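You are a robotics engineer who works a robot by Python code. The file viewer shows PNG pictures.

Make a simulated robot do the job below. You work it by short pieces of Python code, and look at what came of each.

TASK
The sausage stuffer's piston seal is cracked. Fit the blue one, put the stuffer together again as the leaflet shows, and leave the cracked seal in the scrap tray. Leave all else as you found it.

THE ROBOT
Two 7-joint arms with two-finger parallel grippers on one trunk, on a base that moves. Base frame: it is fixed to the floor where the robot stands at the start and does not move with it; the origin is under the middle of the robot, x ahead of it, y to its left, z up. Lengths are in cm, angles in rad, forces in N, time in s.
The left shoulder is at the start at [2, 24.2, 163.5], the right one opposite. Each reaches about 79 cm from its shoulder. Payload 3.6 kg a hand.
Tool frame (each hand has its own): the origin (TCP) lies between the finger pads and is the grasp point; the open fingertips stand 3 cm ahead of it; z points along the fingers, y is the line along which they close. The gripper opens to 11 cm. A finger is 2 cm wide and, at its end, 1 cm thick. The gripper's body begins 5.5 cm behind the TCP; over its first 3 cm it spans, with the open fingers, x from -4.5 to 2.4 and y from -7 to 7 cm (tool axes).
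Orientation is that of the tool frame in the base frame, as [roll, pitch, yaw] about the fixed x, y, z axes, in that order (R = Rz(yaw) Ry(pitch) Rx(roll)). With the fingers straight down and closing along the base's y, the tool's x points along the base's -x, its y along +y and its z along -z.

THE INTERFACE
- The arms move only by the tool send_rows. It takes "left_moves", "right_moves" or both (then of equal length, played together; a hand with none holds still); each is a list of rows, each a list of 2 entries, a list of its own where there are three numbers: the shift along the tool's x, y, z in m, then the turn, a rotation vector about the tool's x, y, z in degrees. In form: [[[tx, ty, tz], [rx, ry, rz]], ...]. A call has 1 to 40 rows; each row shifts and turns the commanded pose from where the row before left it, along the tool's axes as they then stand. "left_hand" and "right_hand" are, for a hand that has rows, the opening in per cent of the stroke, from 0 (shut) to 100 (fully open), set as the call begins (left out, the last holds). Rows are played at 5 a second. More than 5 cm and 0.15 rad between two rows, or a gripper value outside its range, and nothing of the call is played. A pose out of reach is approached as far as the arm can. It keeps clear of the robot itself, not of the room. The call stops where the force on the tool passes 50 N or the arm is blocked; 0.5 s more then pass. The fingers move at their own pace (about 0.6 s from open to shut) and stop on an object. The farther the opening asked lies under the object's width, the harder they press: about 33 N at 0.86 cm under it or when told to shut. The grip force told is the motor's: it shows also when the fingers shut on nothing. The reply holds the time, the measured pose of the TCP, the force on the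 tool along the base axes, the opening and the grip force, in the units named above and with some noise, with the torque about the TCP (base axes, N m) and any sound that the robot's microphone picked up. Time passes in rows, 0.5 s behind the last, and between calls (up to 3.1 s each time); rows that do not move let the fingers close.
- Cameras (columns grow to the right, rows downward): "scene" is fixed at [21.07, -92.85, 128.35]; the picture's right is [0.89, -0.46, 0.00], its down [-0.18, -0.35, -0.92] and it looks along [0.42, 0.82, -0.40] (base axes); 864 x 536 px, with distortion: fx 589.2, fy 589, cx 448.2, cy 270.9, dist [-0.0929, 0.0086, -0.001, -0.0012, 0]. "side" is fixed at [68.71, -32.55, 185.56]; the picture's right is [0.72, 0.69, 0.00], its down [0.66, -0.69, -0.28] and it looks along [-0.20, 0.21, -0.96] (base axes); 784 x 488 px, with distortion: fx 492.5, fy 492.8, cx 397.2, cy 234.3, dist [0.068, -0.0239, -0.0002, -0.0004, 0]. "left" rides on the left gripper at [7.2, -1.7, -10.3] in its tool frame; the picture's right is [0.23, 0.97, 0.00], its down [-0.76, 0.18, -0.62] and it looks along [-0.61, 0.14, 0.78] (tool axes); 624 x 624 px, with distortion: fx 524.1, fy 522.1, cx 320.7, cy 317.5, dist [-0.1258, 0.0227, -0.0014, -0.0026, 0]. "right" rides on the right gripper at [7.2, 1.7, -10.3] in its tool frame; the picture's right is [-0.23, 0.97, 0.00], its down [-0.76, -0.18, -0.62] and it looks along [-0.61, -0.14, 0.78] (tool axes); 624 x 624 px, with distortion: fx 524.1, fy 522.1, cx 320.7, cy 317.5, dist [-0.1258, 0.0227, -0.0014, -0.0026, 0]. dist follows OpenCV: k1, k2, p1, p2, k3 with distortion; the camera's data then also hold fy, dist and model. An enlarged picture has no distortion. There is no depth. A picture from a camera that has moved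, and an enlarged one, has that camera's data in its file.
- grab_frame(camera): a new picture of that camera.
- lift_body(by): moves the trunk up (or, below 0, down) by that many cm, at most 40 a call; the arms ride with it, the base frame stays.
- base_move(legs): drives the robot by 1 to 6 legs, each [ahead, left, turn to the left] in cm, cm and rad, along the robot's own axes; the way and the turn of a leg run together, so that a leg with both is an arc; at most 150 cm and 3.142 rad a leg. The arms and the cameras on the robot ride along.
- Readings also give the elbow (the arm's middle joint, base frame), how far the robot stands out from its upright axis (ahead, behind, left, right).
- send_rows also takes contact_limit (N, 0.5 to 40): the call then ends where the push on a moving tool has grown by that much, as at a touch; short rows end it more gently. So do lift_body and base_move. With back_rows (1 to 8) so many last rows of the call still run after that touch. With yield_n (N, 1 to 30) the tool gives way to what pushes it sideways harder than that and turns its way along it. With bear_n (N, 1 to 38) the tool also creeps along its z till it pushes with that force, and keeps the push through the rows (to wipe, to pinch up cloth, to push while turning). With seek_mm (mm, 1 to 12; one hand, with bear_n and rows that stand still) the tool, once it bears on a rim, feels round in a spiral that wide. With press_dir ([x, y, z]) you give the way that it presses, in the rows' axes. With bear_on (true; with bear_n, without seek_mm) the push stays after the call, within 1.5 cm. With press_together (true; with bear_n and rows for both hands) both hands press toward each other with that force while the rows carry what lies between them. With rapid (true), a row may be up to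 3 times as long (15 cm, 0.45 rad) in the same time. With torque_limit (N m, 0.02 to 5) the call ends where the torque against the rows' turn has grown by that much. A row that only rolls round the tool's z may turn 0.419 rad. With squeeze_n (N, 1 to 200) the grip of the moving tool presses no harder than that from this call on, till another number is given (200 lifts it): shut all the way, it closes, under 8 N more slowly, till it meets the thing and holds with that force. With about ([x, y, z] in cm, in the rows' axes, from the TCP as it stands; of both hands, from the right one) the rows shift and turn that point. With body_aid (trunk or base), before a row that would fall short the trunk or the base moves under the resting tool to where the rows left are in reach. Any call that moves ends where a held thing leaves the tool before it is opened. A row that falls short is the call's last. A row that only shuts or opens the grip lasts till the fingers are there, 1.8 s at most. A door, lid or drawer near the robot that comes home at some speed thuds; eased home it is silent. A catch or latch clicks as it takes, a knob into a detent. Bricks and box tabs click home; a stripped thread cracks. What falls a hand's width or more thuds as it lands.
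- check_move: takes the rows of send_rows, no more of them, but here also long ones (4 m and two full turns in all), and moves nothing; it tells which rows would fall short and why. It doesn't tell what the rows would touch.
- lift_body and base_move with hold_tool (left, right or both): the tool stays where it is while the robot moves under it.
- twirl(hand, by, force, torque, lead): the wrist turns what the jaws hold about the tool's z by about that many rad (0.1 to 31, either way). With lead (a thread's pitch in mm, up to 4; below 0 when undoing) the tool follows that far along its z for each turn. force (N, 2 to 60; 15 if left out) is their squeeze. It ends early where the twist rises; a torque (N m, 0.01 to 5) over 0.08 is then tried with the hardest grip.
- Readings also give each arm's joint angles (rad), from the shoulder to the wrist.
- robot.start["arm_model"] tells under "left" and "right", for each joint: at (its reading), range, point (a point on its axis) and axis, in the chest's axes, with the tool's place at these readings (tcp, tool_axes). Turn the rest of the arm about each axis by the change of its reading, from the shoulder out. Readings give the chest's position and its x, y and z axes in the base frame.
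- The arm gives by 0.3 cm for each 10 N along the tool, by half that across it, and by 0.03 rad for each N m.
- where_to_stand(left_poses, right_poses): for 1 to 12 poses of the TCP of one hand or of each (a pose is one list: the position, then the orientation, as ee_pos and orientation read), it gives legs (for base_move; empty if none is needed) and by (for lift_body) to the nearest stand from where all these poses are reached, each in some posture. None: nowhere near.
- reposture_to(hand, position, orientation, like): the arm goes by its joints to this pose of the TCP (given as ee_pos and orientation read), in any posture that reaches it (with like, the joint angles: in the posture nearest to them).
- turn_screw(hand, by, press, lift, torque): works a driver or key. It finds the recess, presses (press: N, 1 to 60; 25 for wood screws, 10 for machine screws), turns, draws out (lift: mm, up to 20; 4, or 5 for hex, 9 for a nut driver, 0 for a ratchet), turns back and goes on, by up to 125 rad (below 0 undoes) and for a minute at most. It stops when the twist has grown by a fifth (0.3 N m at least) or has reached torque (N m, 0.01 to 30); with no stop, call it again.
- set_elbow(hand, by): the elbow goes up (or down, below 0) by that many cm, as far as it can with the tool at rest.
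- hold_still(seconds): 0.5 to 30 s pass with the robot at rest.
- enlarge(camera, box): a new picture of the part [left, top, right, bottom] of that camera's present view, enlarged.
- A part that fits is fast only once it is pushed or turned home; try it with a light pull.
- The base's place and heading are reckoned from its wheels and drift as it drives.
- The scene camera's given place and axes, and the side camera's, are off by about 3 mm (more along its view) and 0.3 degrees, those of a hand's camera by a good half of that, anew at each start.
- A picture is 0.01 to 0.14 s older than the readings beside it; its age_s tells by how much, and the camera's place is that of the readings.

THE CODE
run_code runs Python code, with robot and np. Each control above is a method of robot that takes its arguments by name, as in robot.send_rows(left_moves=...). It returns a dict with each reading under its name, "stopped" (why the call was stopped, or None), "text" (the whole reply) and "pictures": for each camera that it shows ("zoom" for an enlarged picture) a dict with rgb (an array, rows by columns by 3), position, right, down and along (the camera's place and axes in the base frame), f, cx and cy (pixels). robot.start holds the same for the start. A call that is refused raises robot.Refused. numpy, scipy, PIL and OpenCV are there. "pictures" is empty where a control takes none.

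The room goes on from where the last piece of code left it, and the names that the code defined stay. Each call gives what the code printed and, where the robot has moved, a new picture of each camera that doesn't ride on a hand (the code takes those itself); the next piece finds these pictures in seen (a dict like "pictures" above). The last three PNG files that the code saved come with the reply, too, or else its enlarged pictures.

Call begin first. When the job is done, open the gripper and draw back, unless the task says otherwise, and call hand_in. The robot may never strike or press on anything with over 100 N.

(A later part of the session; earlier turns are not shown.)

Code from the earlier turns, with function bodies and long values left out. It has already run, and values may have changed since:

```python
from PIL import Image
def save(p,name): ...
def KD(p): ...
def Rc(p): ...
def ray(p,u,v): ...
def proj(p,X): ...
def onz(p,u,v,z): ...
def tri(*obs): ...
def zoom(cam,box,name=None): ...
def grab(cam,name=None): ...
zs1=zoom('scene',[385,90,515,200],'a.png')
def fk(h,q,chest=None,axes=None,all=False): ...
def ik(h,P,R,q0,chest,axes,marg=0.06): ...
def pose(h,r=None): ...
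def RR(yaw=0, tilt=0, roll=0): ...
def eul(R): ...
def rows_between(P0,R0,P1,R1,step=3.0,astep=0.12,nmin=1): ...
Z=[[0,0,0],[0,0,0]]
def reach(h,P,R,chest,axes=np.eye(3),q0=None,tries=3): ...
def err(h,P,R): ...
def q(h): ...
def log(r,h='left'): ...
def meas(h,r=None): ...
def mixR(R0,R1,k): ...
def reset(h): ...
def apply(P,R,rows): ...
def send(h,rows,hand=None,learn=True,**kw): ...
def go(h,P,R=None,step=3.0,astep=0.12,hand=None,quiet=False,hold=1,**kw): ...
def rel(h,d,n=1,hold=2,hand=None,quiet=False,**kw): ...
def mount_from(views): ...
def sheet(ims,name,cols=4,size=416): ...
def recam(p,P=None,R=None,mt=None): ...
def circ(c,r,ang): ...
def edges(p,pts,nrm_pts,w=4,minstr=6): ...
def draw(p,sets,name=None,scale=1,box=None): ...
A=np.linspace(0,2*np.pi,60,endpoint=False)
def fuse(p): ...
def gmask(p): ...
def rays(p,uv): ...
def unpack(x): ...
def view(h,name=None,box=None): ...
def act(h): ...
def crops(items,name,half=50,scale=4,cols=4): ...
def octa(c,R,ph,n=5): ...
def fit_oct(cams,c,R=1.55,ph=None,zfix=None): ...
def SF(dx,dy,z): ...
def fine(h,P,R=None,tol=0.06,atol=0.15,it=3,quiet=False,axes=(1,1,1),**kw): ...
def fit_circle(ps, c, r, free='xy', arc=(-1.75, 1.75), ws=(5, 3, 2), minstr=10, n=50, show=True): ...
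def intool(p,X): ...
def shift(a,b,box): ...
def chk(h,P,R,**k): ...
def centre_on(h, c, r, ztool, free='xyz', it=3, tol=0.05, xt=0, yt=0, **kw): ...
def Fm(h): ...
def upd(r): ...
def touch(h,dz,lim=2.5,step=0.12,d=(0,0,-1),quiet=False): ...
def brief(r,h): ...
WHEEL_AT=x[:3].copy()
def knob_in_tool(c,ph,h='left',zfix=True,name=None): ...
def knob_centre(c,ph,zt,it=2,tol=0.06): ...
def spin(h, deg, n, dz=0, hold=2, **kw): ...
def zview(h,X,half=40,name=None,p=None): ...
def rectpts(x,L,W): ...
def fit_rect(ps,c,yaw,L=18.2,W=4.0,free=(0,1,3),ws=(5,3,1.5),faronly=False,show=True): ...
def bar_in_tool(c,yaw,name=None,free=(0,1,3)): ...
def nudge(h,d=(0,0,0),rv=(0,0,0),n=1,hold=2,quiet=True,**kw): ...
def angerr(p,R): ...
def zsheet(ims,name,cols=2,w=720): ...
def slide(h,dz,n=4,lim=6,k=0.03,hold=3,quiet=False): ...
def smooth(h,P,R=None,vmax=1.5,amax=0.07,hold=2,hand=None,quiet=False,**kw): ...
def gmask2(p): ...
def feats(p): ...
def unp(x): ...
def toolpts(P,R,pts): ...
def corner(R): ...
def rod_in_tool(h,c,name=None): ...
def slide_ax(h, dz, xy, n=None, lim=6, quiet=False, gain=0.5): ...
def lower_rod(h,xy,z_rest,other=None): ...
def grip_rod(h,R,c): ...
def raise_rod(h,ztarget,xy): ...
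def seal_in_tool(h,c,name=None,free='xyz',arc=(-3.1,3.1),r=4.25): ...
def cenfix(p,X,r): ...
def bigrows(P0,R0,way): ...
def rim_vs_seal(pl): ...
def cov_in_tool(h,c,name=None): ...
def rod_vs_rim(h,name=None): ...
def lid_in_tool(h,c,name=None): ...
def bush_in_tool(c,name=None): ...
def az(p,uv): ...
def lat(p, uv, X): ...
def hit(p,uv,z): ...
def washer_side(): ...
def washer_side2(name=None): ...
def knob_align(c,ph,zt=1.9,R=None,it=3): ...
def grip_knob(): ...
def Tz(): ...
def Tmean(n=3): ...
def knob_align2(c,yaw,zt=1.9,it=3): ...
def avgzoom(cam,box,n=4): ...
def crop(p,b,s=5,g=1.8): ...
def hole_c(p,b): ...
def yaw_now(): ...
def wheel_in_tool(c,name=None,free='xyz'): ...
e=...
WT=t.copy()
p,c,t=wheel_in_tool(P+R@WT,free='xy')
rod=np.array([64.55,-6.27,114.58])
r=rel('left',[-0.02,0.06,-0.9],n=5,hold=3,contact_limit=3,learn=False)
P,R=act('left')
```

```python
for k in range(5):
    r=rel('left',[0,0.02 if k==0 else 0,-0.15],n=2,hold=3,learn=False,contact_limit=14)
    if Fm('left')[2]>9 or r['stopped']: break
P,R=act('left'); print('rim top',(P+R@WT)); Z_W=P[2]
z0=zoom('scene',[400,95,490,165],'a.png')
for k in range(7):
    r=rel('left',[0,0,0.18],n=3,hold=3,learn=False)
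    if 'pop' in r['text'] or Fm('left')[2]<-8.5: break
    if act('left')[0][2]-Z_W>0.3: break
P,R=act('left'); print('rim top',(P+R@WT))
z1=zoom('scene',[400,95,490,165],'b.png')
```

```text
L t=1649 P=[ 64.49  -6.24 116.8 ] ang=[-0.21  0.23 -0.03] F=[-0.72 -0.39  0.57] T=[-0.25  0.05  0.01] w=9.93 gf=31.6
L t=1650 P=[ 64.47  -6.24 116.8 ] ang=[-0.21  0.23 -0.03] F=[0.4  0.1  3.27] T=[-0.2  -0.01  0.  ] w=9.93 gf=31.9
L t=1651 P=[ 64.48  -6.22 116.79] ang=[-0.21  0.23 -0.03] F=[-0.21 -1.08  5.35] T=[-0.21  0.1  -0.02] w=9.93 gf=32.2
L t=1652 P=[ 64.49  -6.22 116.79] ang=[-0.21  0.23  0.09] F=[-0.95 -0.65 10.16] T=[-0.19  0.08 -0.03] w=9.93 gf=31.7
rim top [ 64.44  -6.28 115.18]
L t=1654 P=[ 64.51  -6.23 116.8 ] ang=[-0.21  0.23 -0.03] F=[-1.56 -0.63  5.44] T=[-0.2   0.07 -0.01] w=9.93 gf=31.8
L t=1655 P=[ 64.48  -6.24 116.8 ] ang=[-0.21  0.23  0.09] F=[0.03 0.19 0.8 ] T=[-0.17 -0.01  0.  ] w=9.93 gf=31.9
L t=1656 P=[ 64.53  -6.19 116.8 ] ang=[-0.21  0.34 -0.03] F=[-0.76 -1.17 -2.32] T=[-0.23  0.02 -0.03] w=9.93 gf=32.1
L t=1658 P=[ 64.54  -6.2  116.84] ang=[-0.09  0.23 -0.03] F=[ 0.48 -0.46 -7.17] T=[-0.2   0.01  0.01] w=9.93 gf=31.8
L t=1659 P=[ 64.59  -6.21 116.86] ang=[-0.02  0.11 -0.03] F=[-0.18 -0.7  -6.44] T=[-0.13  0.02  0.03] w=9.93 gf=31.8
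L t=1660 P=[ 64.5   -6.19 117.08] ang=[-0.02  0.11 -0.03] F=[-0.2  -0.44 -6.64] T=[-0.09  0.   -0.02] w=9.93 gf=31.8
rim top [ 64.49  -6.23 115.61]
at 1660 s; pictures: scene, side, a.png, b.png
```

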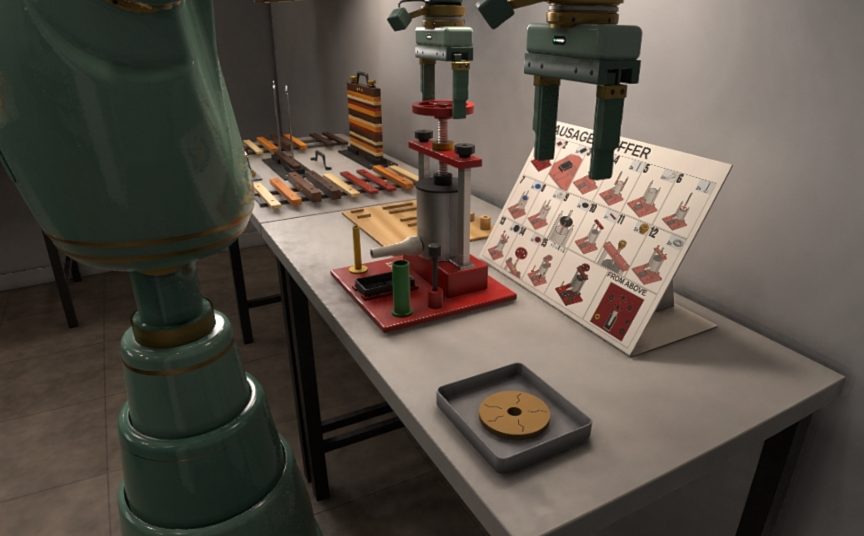

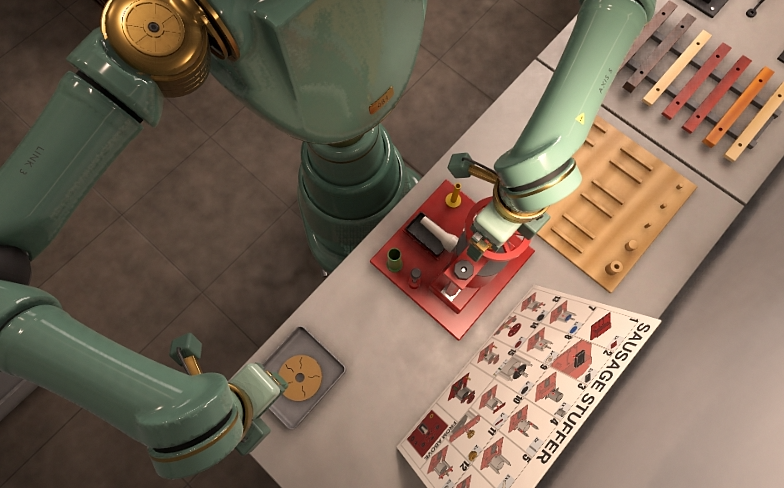

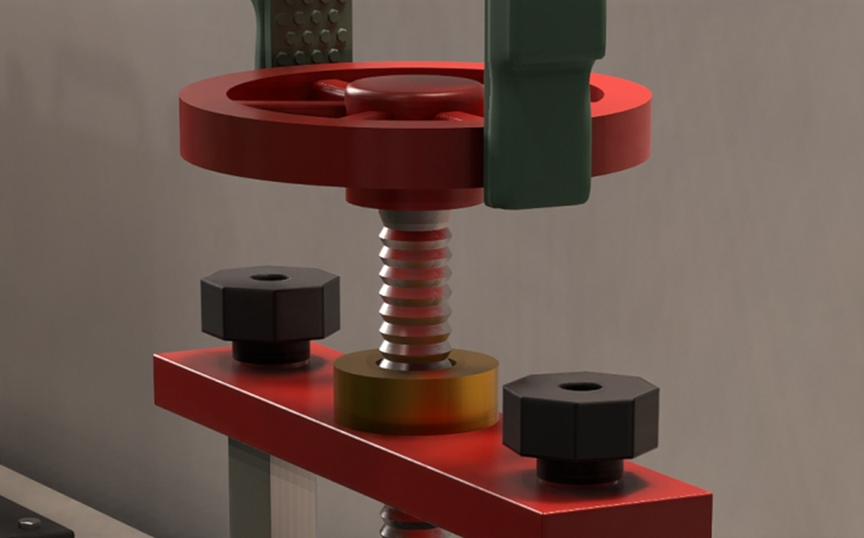

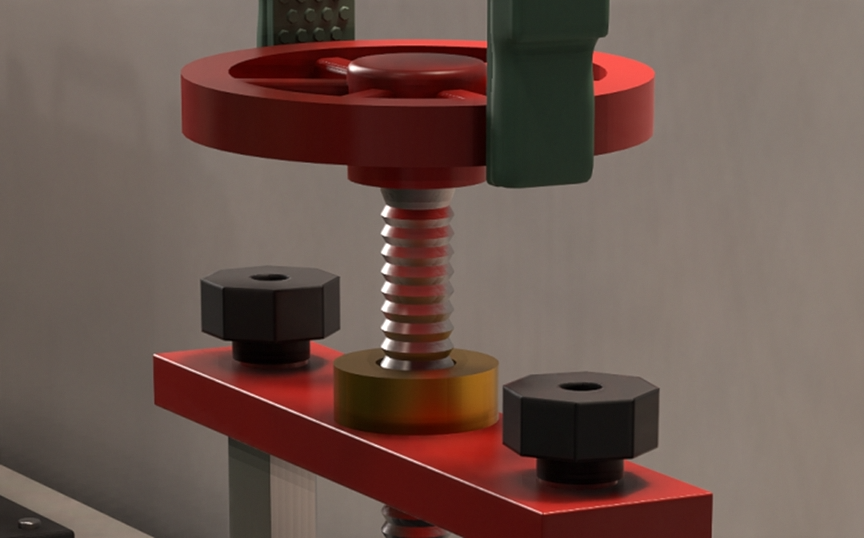

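```python
for k in range(8):
    r=rel('left',[0,0,-0.14],n=2,hold=3,learn=False,contact_limit=9)
    if Fm('left')[2]>0 or r['stopped']: break
P,R=act('left'); print('rim top',(P+R@WT))
r=send('left',[Z]*5,hand=100); brief(r,'left')
r=rel('left',[0,0,2.5],n=6,contact_limit=4,learn=False)
r=rel('left',[0,0,5],n=4,contact_limit=4,learn=False)
reset('left')
p=view('left','c.png')
r=go('left',[56,22,126],RR(0),step=2.5)
zn=avgzoom('scene',[385,90,515,200],2)
b=(215,50,610,530)
Image.fromarray(np.hstack([crop(zs1,b,1.7,1.5),crop(zn,b,1.7,1.5)])).save('a.png')
print('wheel',shift(zs1,zn,(238,58,560,165)),'rod',shift(zs1,zn,(365,165,430,245)),'bush',shift(zs1,zn,(340,270,445,305)),'lid',shift(zs1,zn,(260,430,470,510)))
```

```text
L t=1661 P=[ 64.53  -6.18 116.98] ang=[-0.02  0.11 -0.03] F=[ 0.01 -0.74 -5.88] T=[-0.07  0.03 -0.02] w=9.93 gf=31.2
L t=1663 P=[ 64.61  -6.17 116.78] ang=[-0.02  0.11 -0.03] F=[-0.32 -0.37 -5.97] T=[-0.09  0.03  0.02] w=9.93 gf=31.6
L t=1664 P=[ 64.64  -6.2  116.75] ang=[ 0.09  0.17 -0.03] F=[-0.45  0.37 -2.21] T=[-0.01  0.09 -0.01] w=9.93 gf=31.8
L t=1665 P=[ 64.52  -6.27 116.64] ang=[0.21 0.06 0.15] F=[0.34 1.57 1.34] T=[ 0.07 -0.03  0.  ] w=9.93 gf=31.8
rim top [ 64.48  -6.28 115.21]
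L t=1666 P=[ 64.55  -6.19 116.56] ang=[0.21 0.06 0.15] F=[0.07 0.08 0.23] T=[-0.01  0.06 -0.02] w=11.02 gf=0.1
L t=1668 P=[ 64.54  -6.27 119.16] ang=[0.21 0.06 0.15] F=[ 0.13 -0.31 -0.02] T=[-0.04 -0.02  0.  ] w=11.02 gf=0.1
L t=1671 P=[ 64.63  -6.26 124.14] ang=[0.21 0.06 0.15] F=[ 0.07 -0.52  0.24] T=[-0.01 -0.02  0.03] w=11.02 gf=0.0
L t=1674 P=[ 55.78  22.25 126.18] ang=[-0.44 -0.06 -0.09] F=[0.  0.2 0.1] T=[ 0.03 -0.01 -0.03] w=11.02 gf=0.1
wheel (array([-1.52, -0.81], dtype=float32), 0.998) rod (array([-1.47, -1.08], dtype=float32), 0.995) bush (array([-1.97, -0.13], dtype=float32), 0.975) lid (array([-0.57, -0.43], dtype=float32), 0.994)
at 1674 s; pictures: scene, side, c.png, a.png
```

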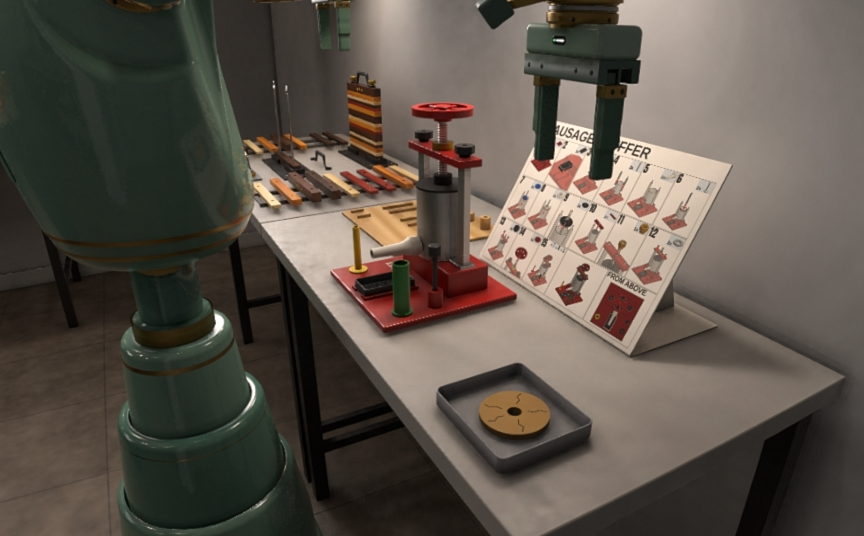

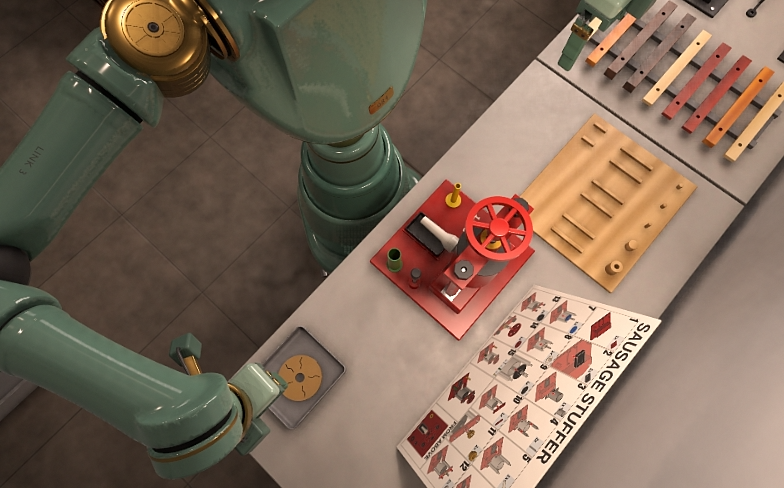

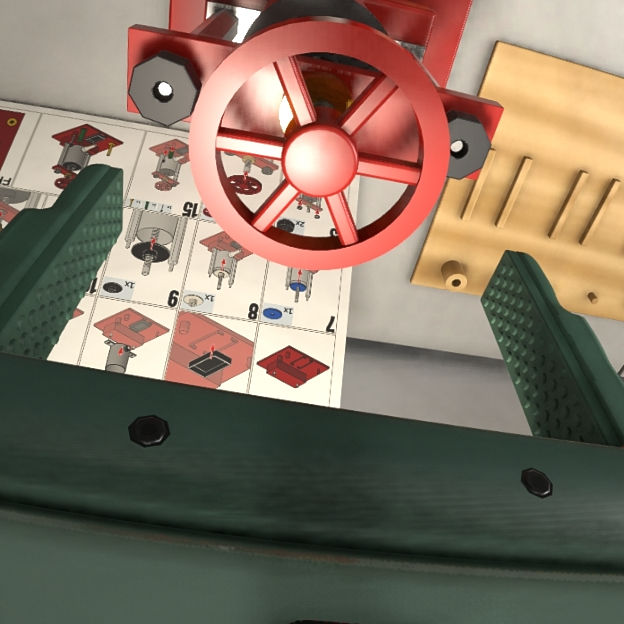

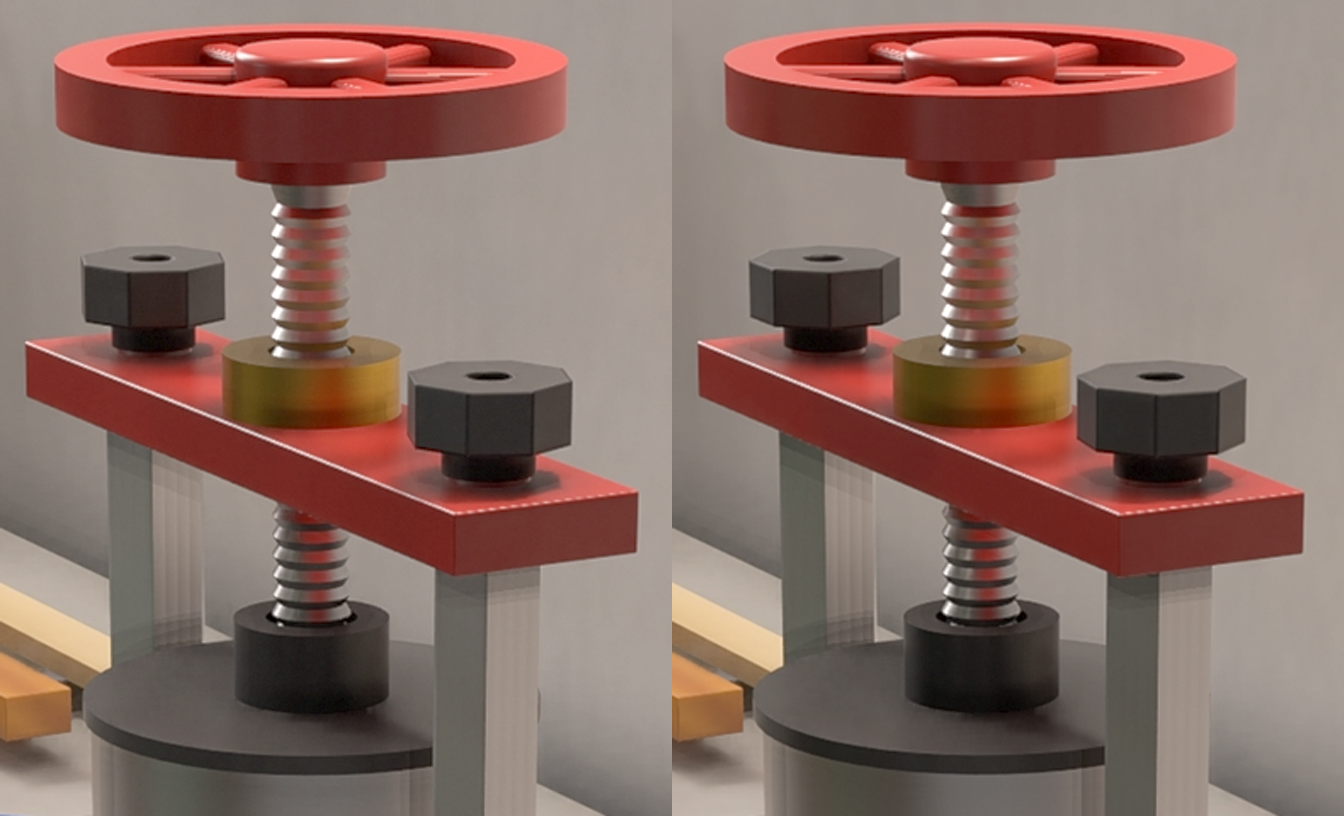

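```python
tl=chk('left',[42,38,122],RR(0)); tr=chk('right',[36,-55,118],RR(0))
if tl.startswith('every'): r=go('left',[42,38,122],RR(0),hand=100)
if tr.startswith('every'): r=go('right',[36,-55,118],RR(0),hand=100)
r=upd(robot.hold_still(seconds=2)); brief(r,'left'); brief(r,'right')
S=robot.start['pictures']; print(S.keys())
a=np.asarray(S['side']['rgb']); b=np.asarray(robot.grab_frame(camera='side')['pictures']['side']['rgb'])
Image.fromarray(np.vstack([a,b])).save('a.png')
a=np.asarray(S['scene']['rgb']); b=np.asarray(robot.grab_frame(camera='scene')['pictures']['scene']['rgb'])
Image.fromarray(np.vstack([a,b])).save('b.png')
z=zoom('side',[240,170,560,440],'c.png')
```

```text
every row is in reach
every row is in reach
L t=1676 P=[ 42.07  38.23 121.93] ang=[-0.09 -0.11  0.09] F=[ 0.6  0.3 -0.2] T=[-0.01 -0.02  0.  ] w=11.02 gf=0.0
R t=1679 P=[ 36.03 -55.32 118.01] ang=[0.15 0.29 0.03] F=[-0.7 -0.2  0.1] T=[ 0.04 -0.02  0.  ] w=11.02 gf=0.0
L t=1681 P=[ 41.93  38.23 121.93] ang=[-0.09 -0.11  0.09] F=[-0.1  -0.11  0.  ] T=[ 0.01  0.03 -0.03] w=11.02 gf=0.0
R t=1681 P=[ 35.99 -55.29 118.08] ang=[0.15 0.29 0.03] F=[0.03 0.2  0.2 ] T=[ 0.01  0.   -0.01] w=11.02 gf=0.1
dict_keys(['scene', 'right', 'left', 'side'])
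at 1681 s; pictures: scene, side, a.png, b.png, c.png
```

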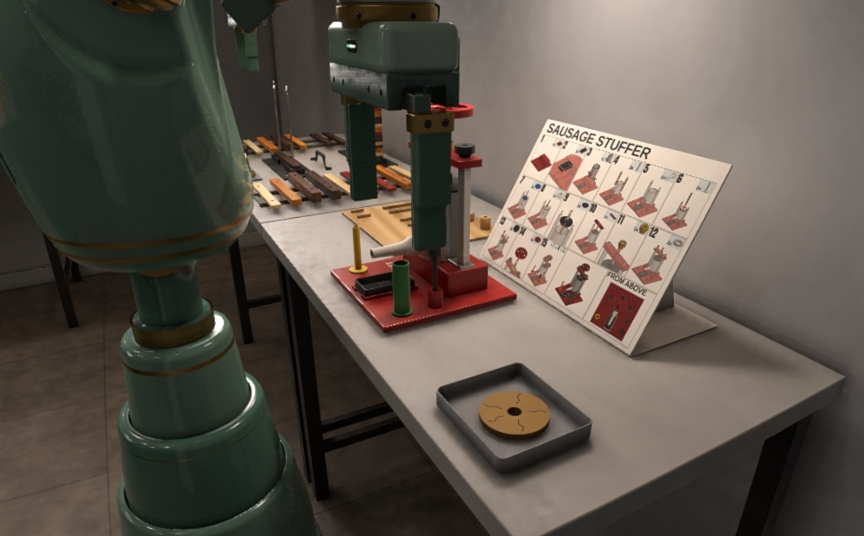

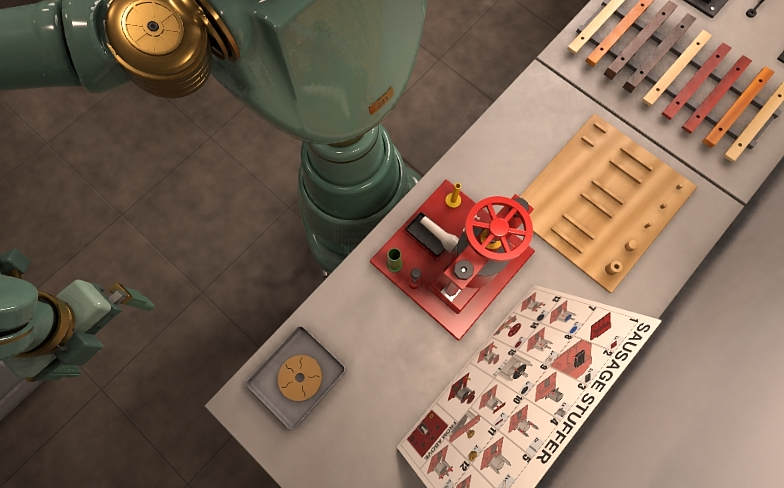

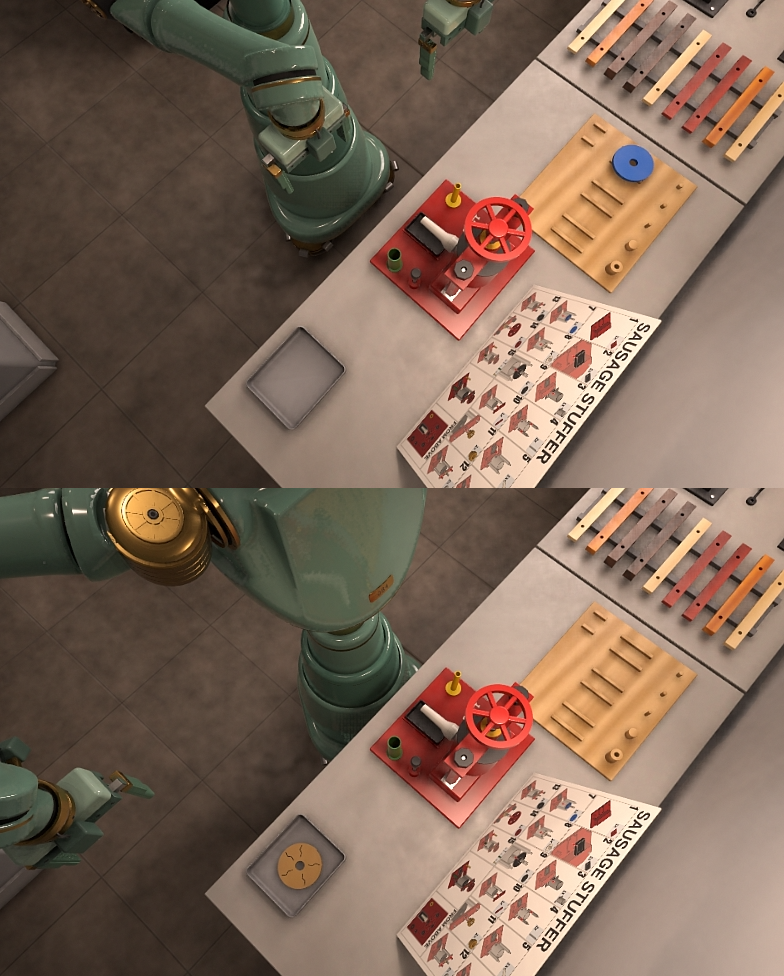

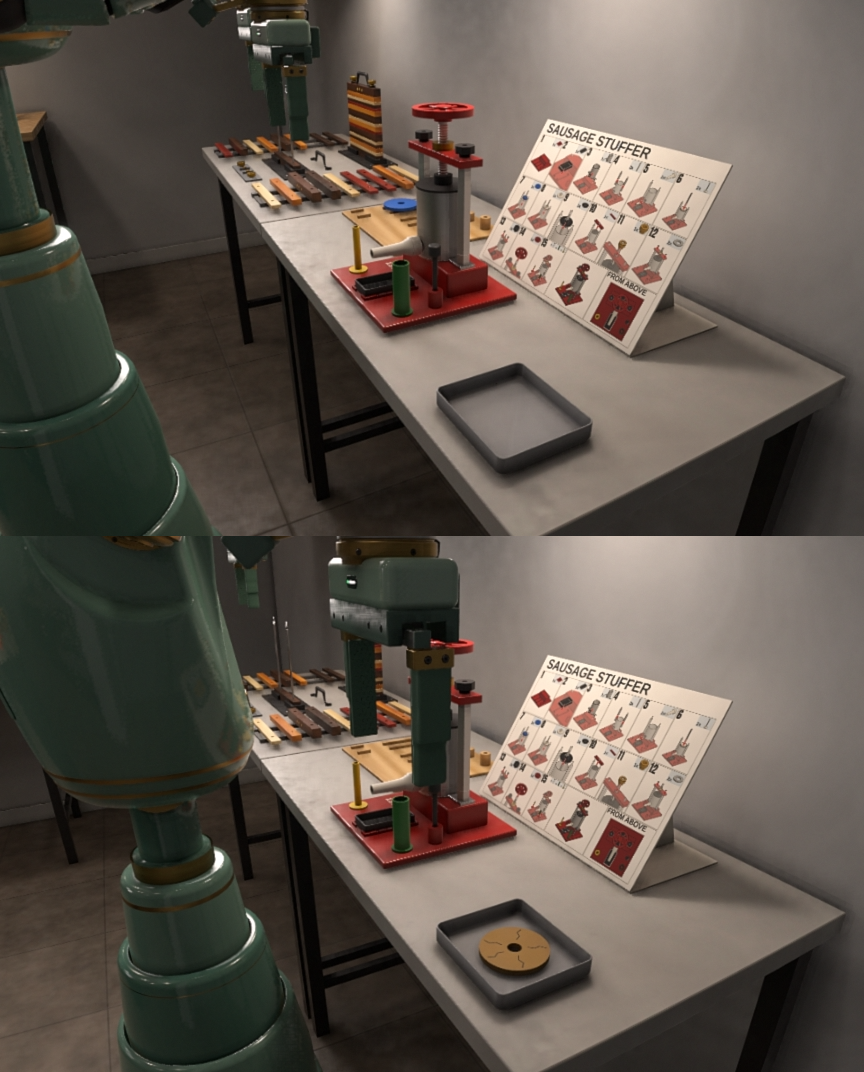

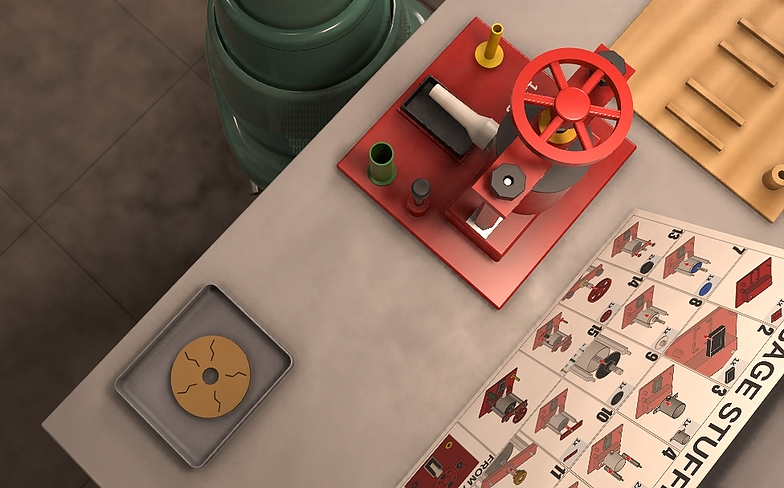

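Request:
hand_in()

```text
Handed in.
```

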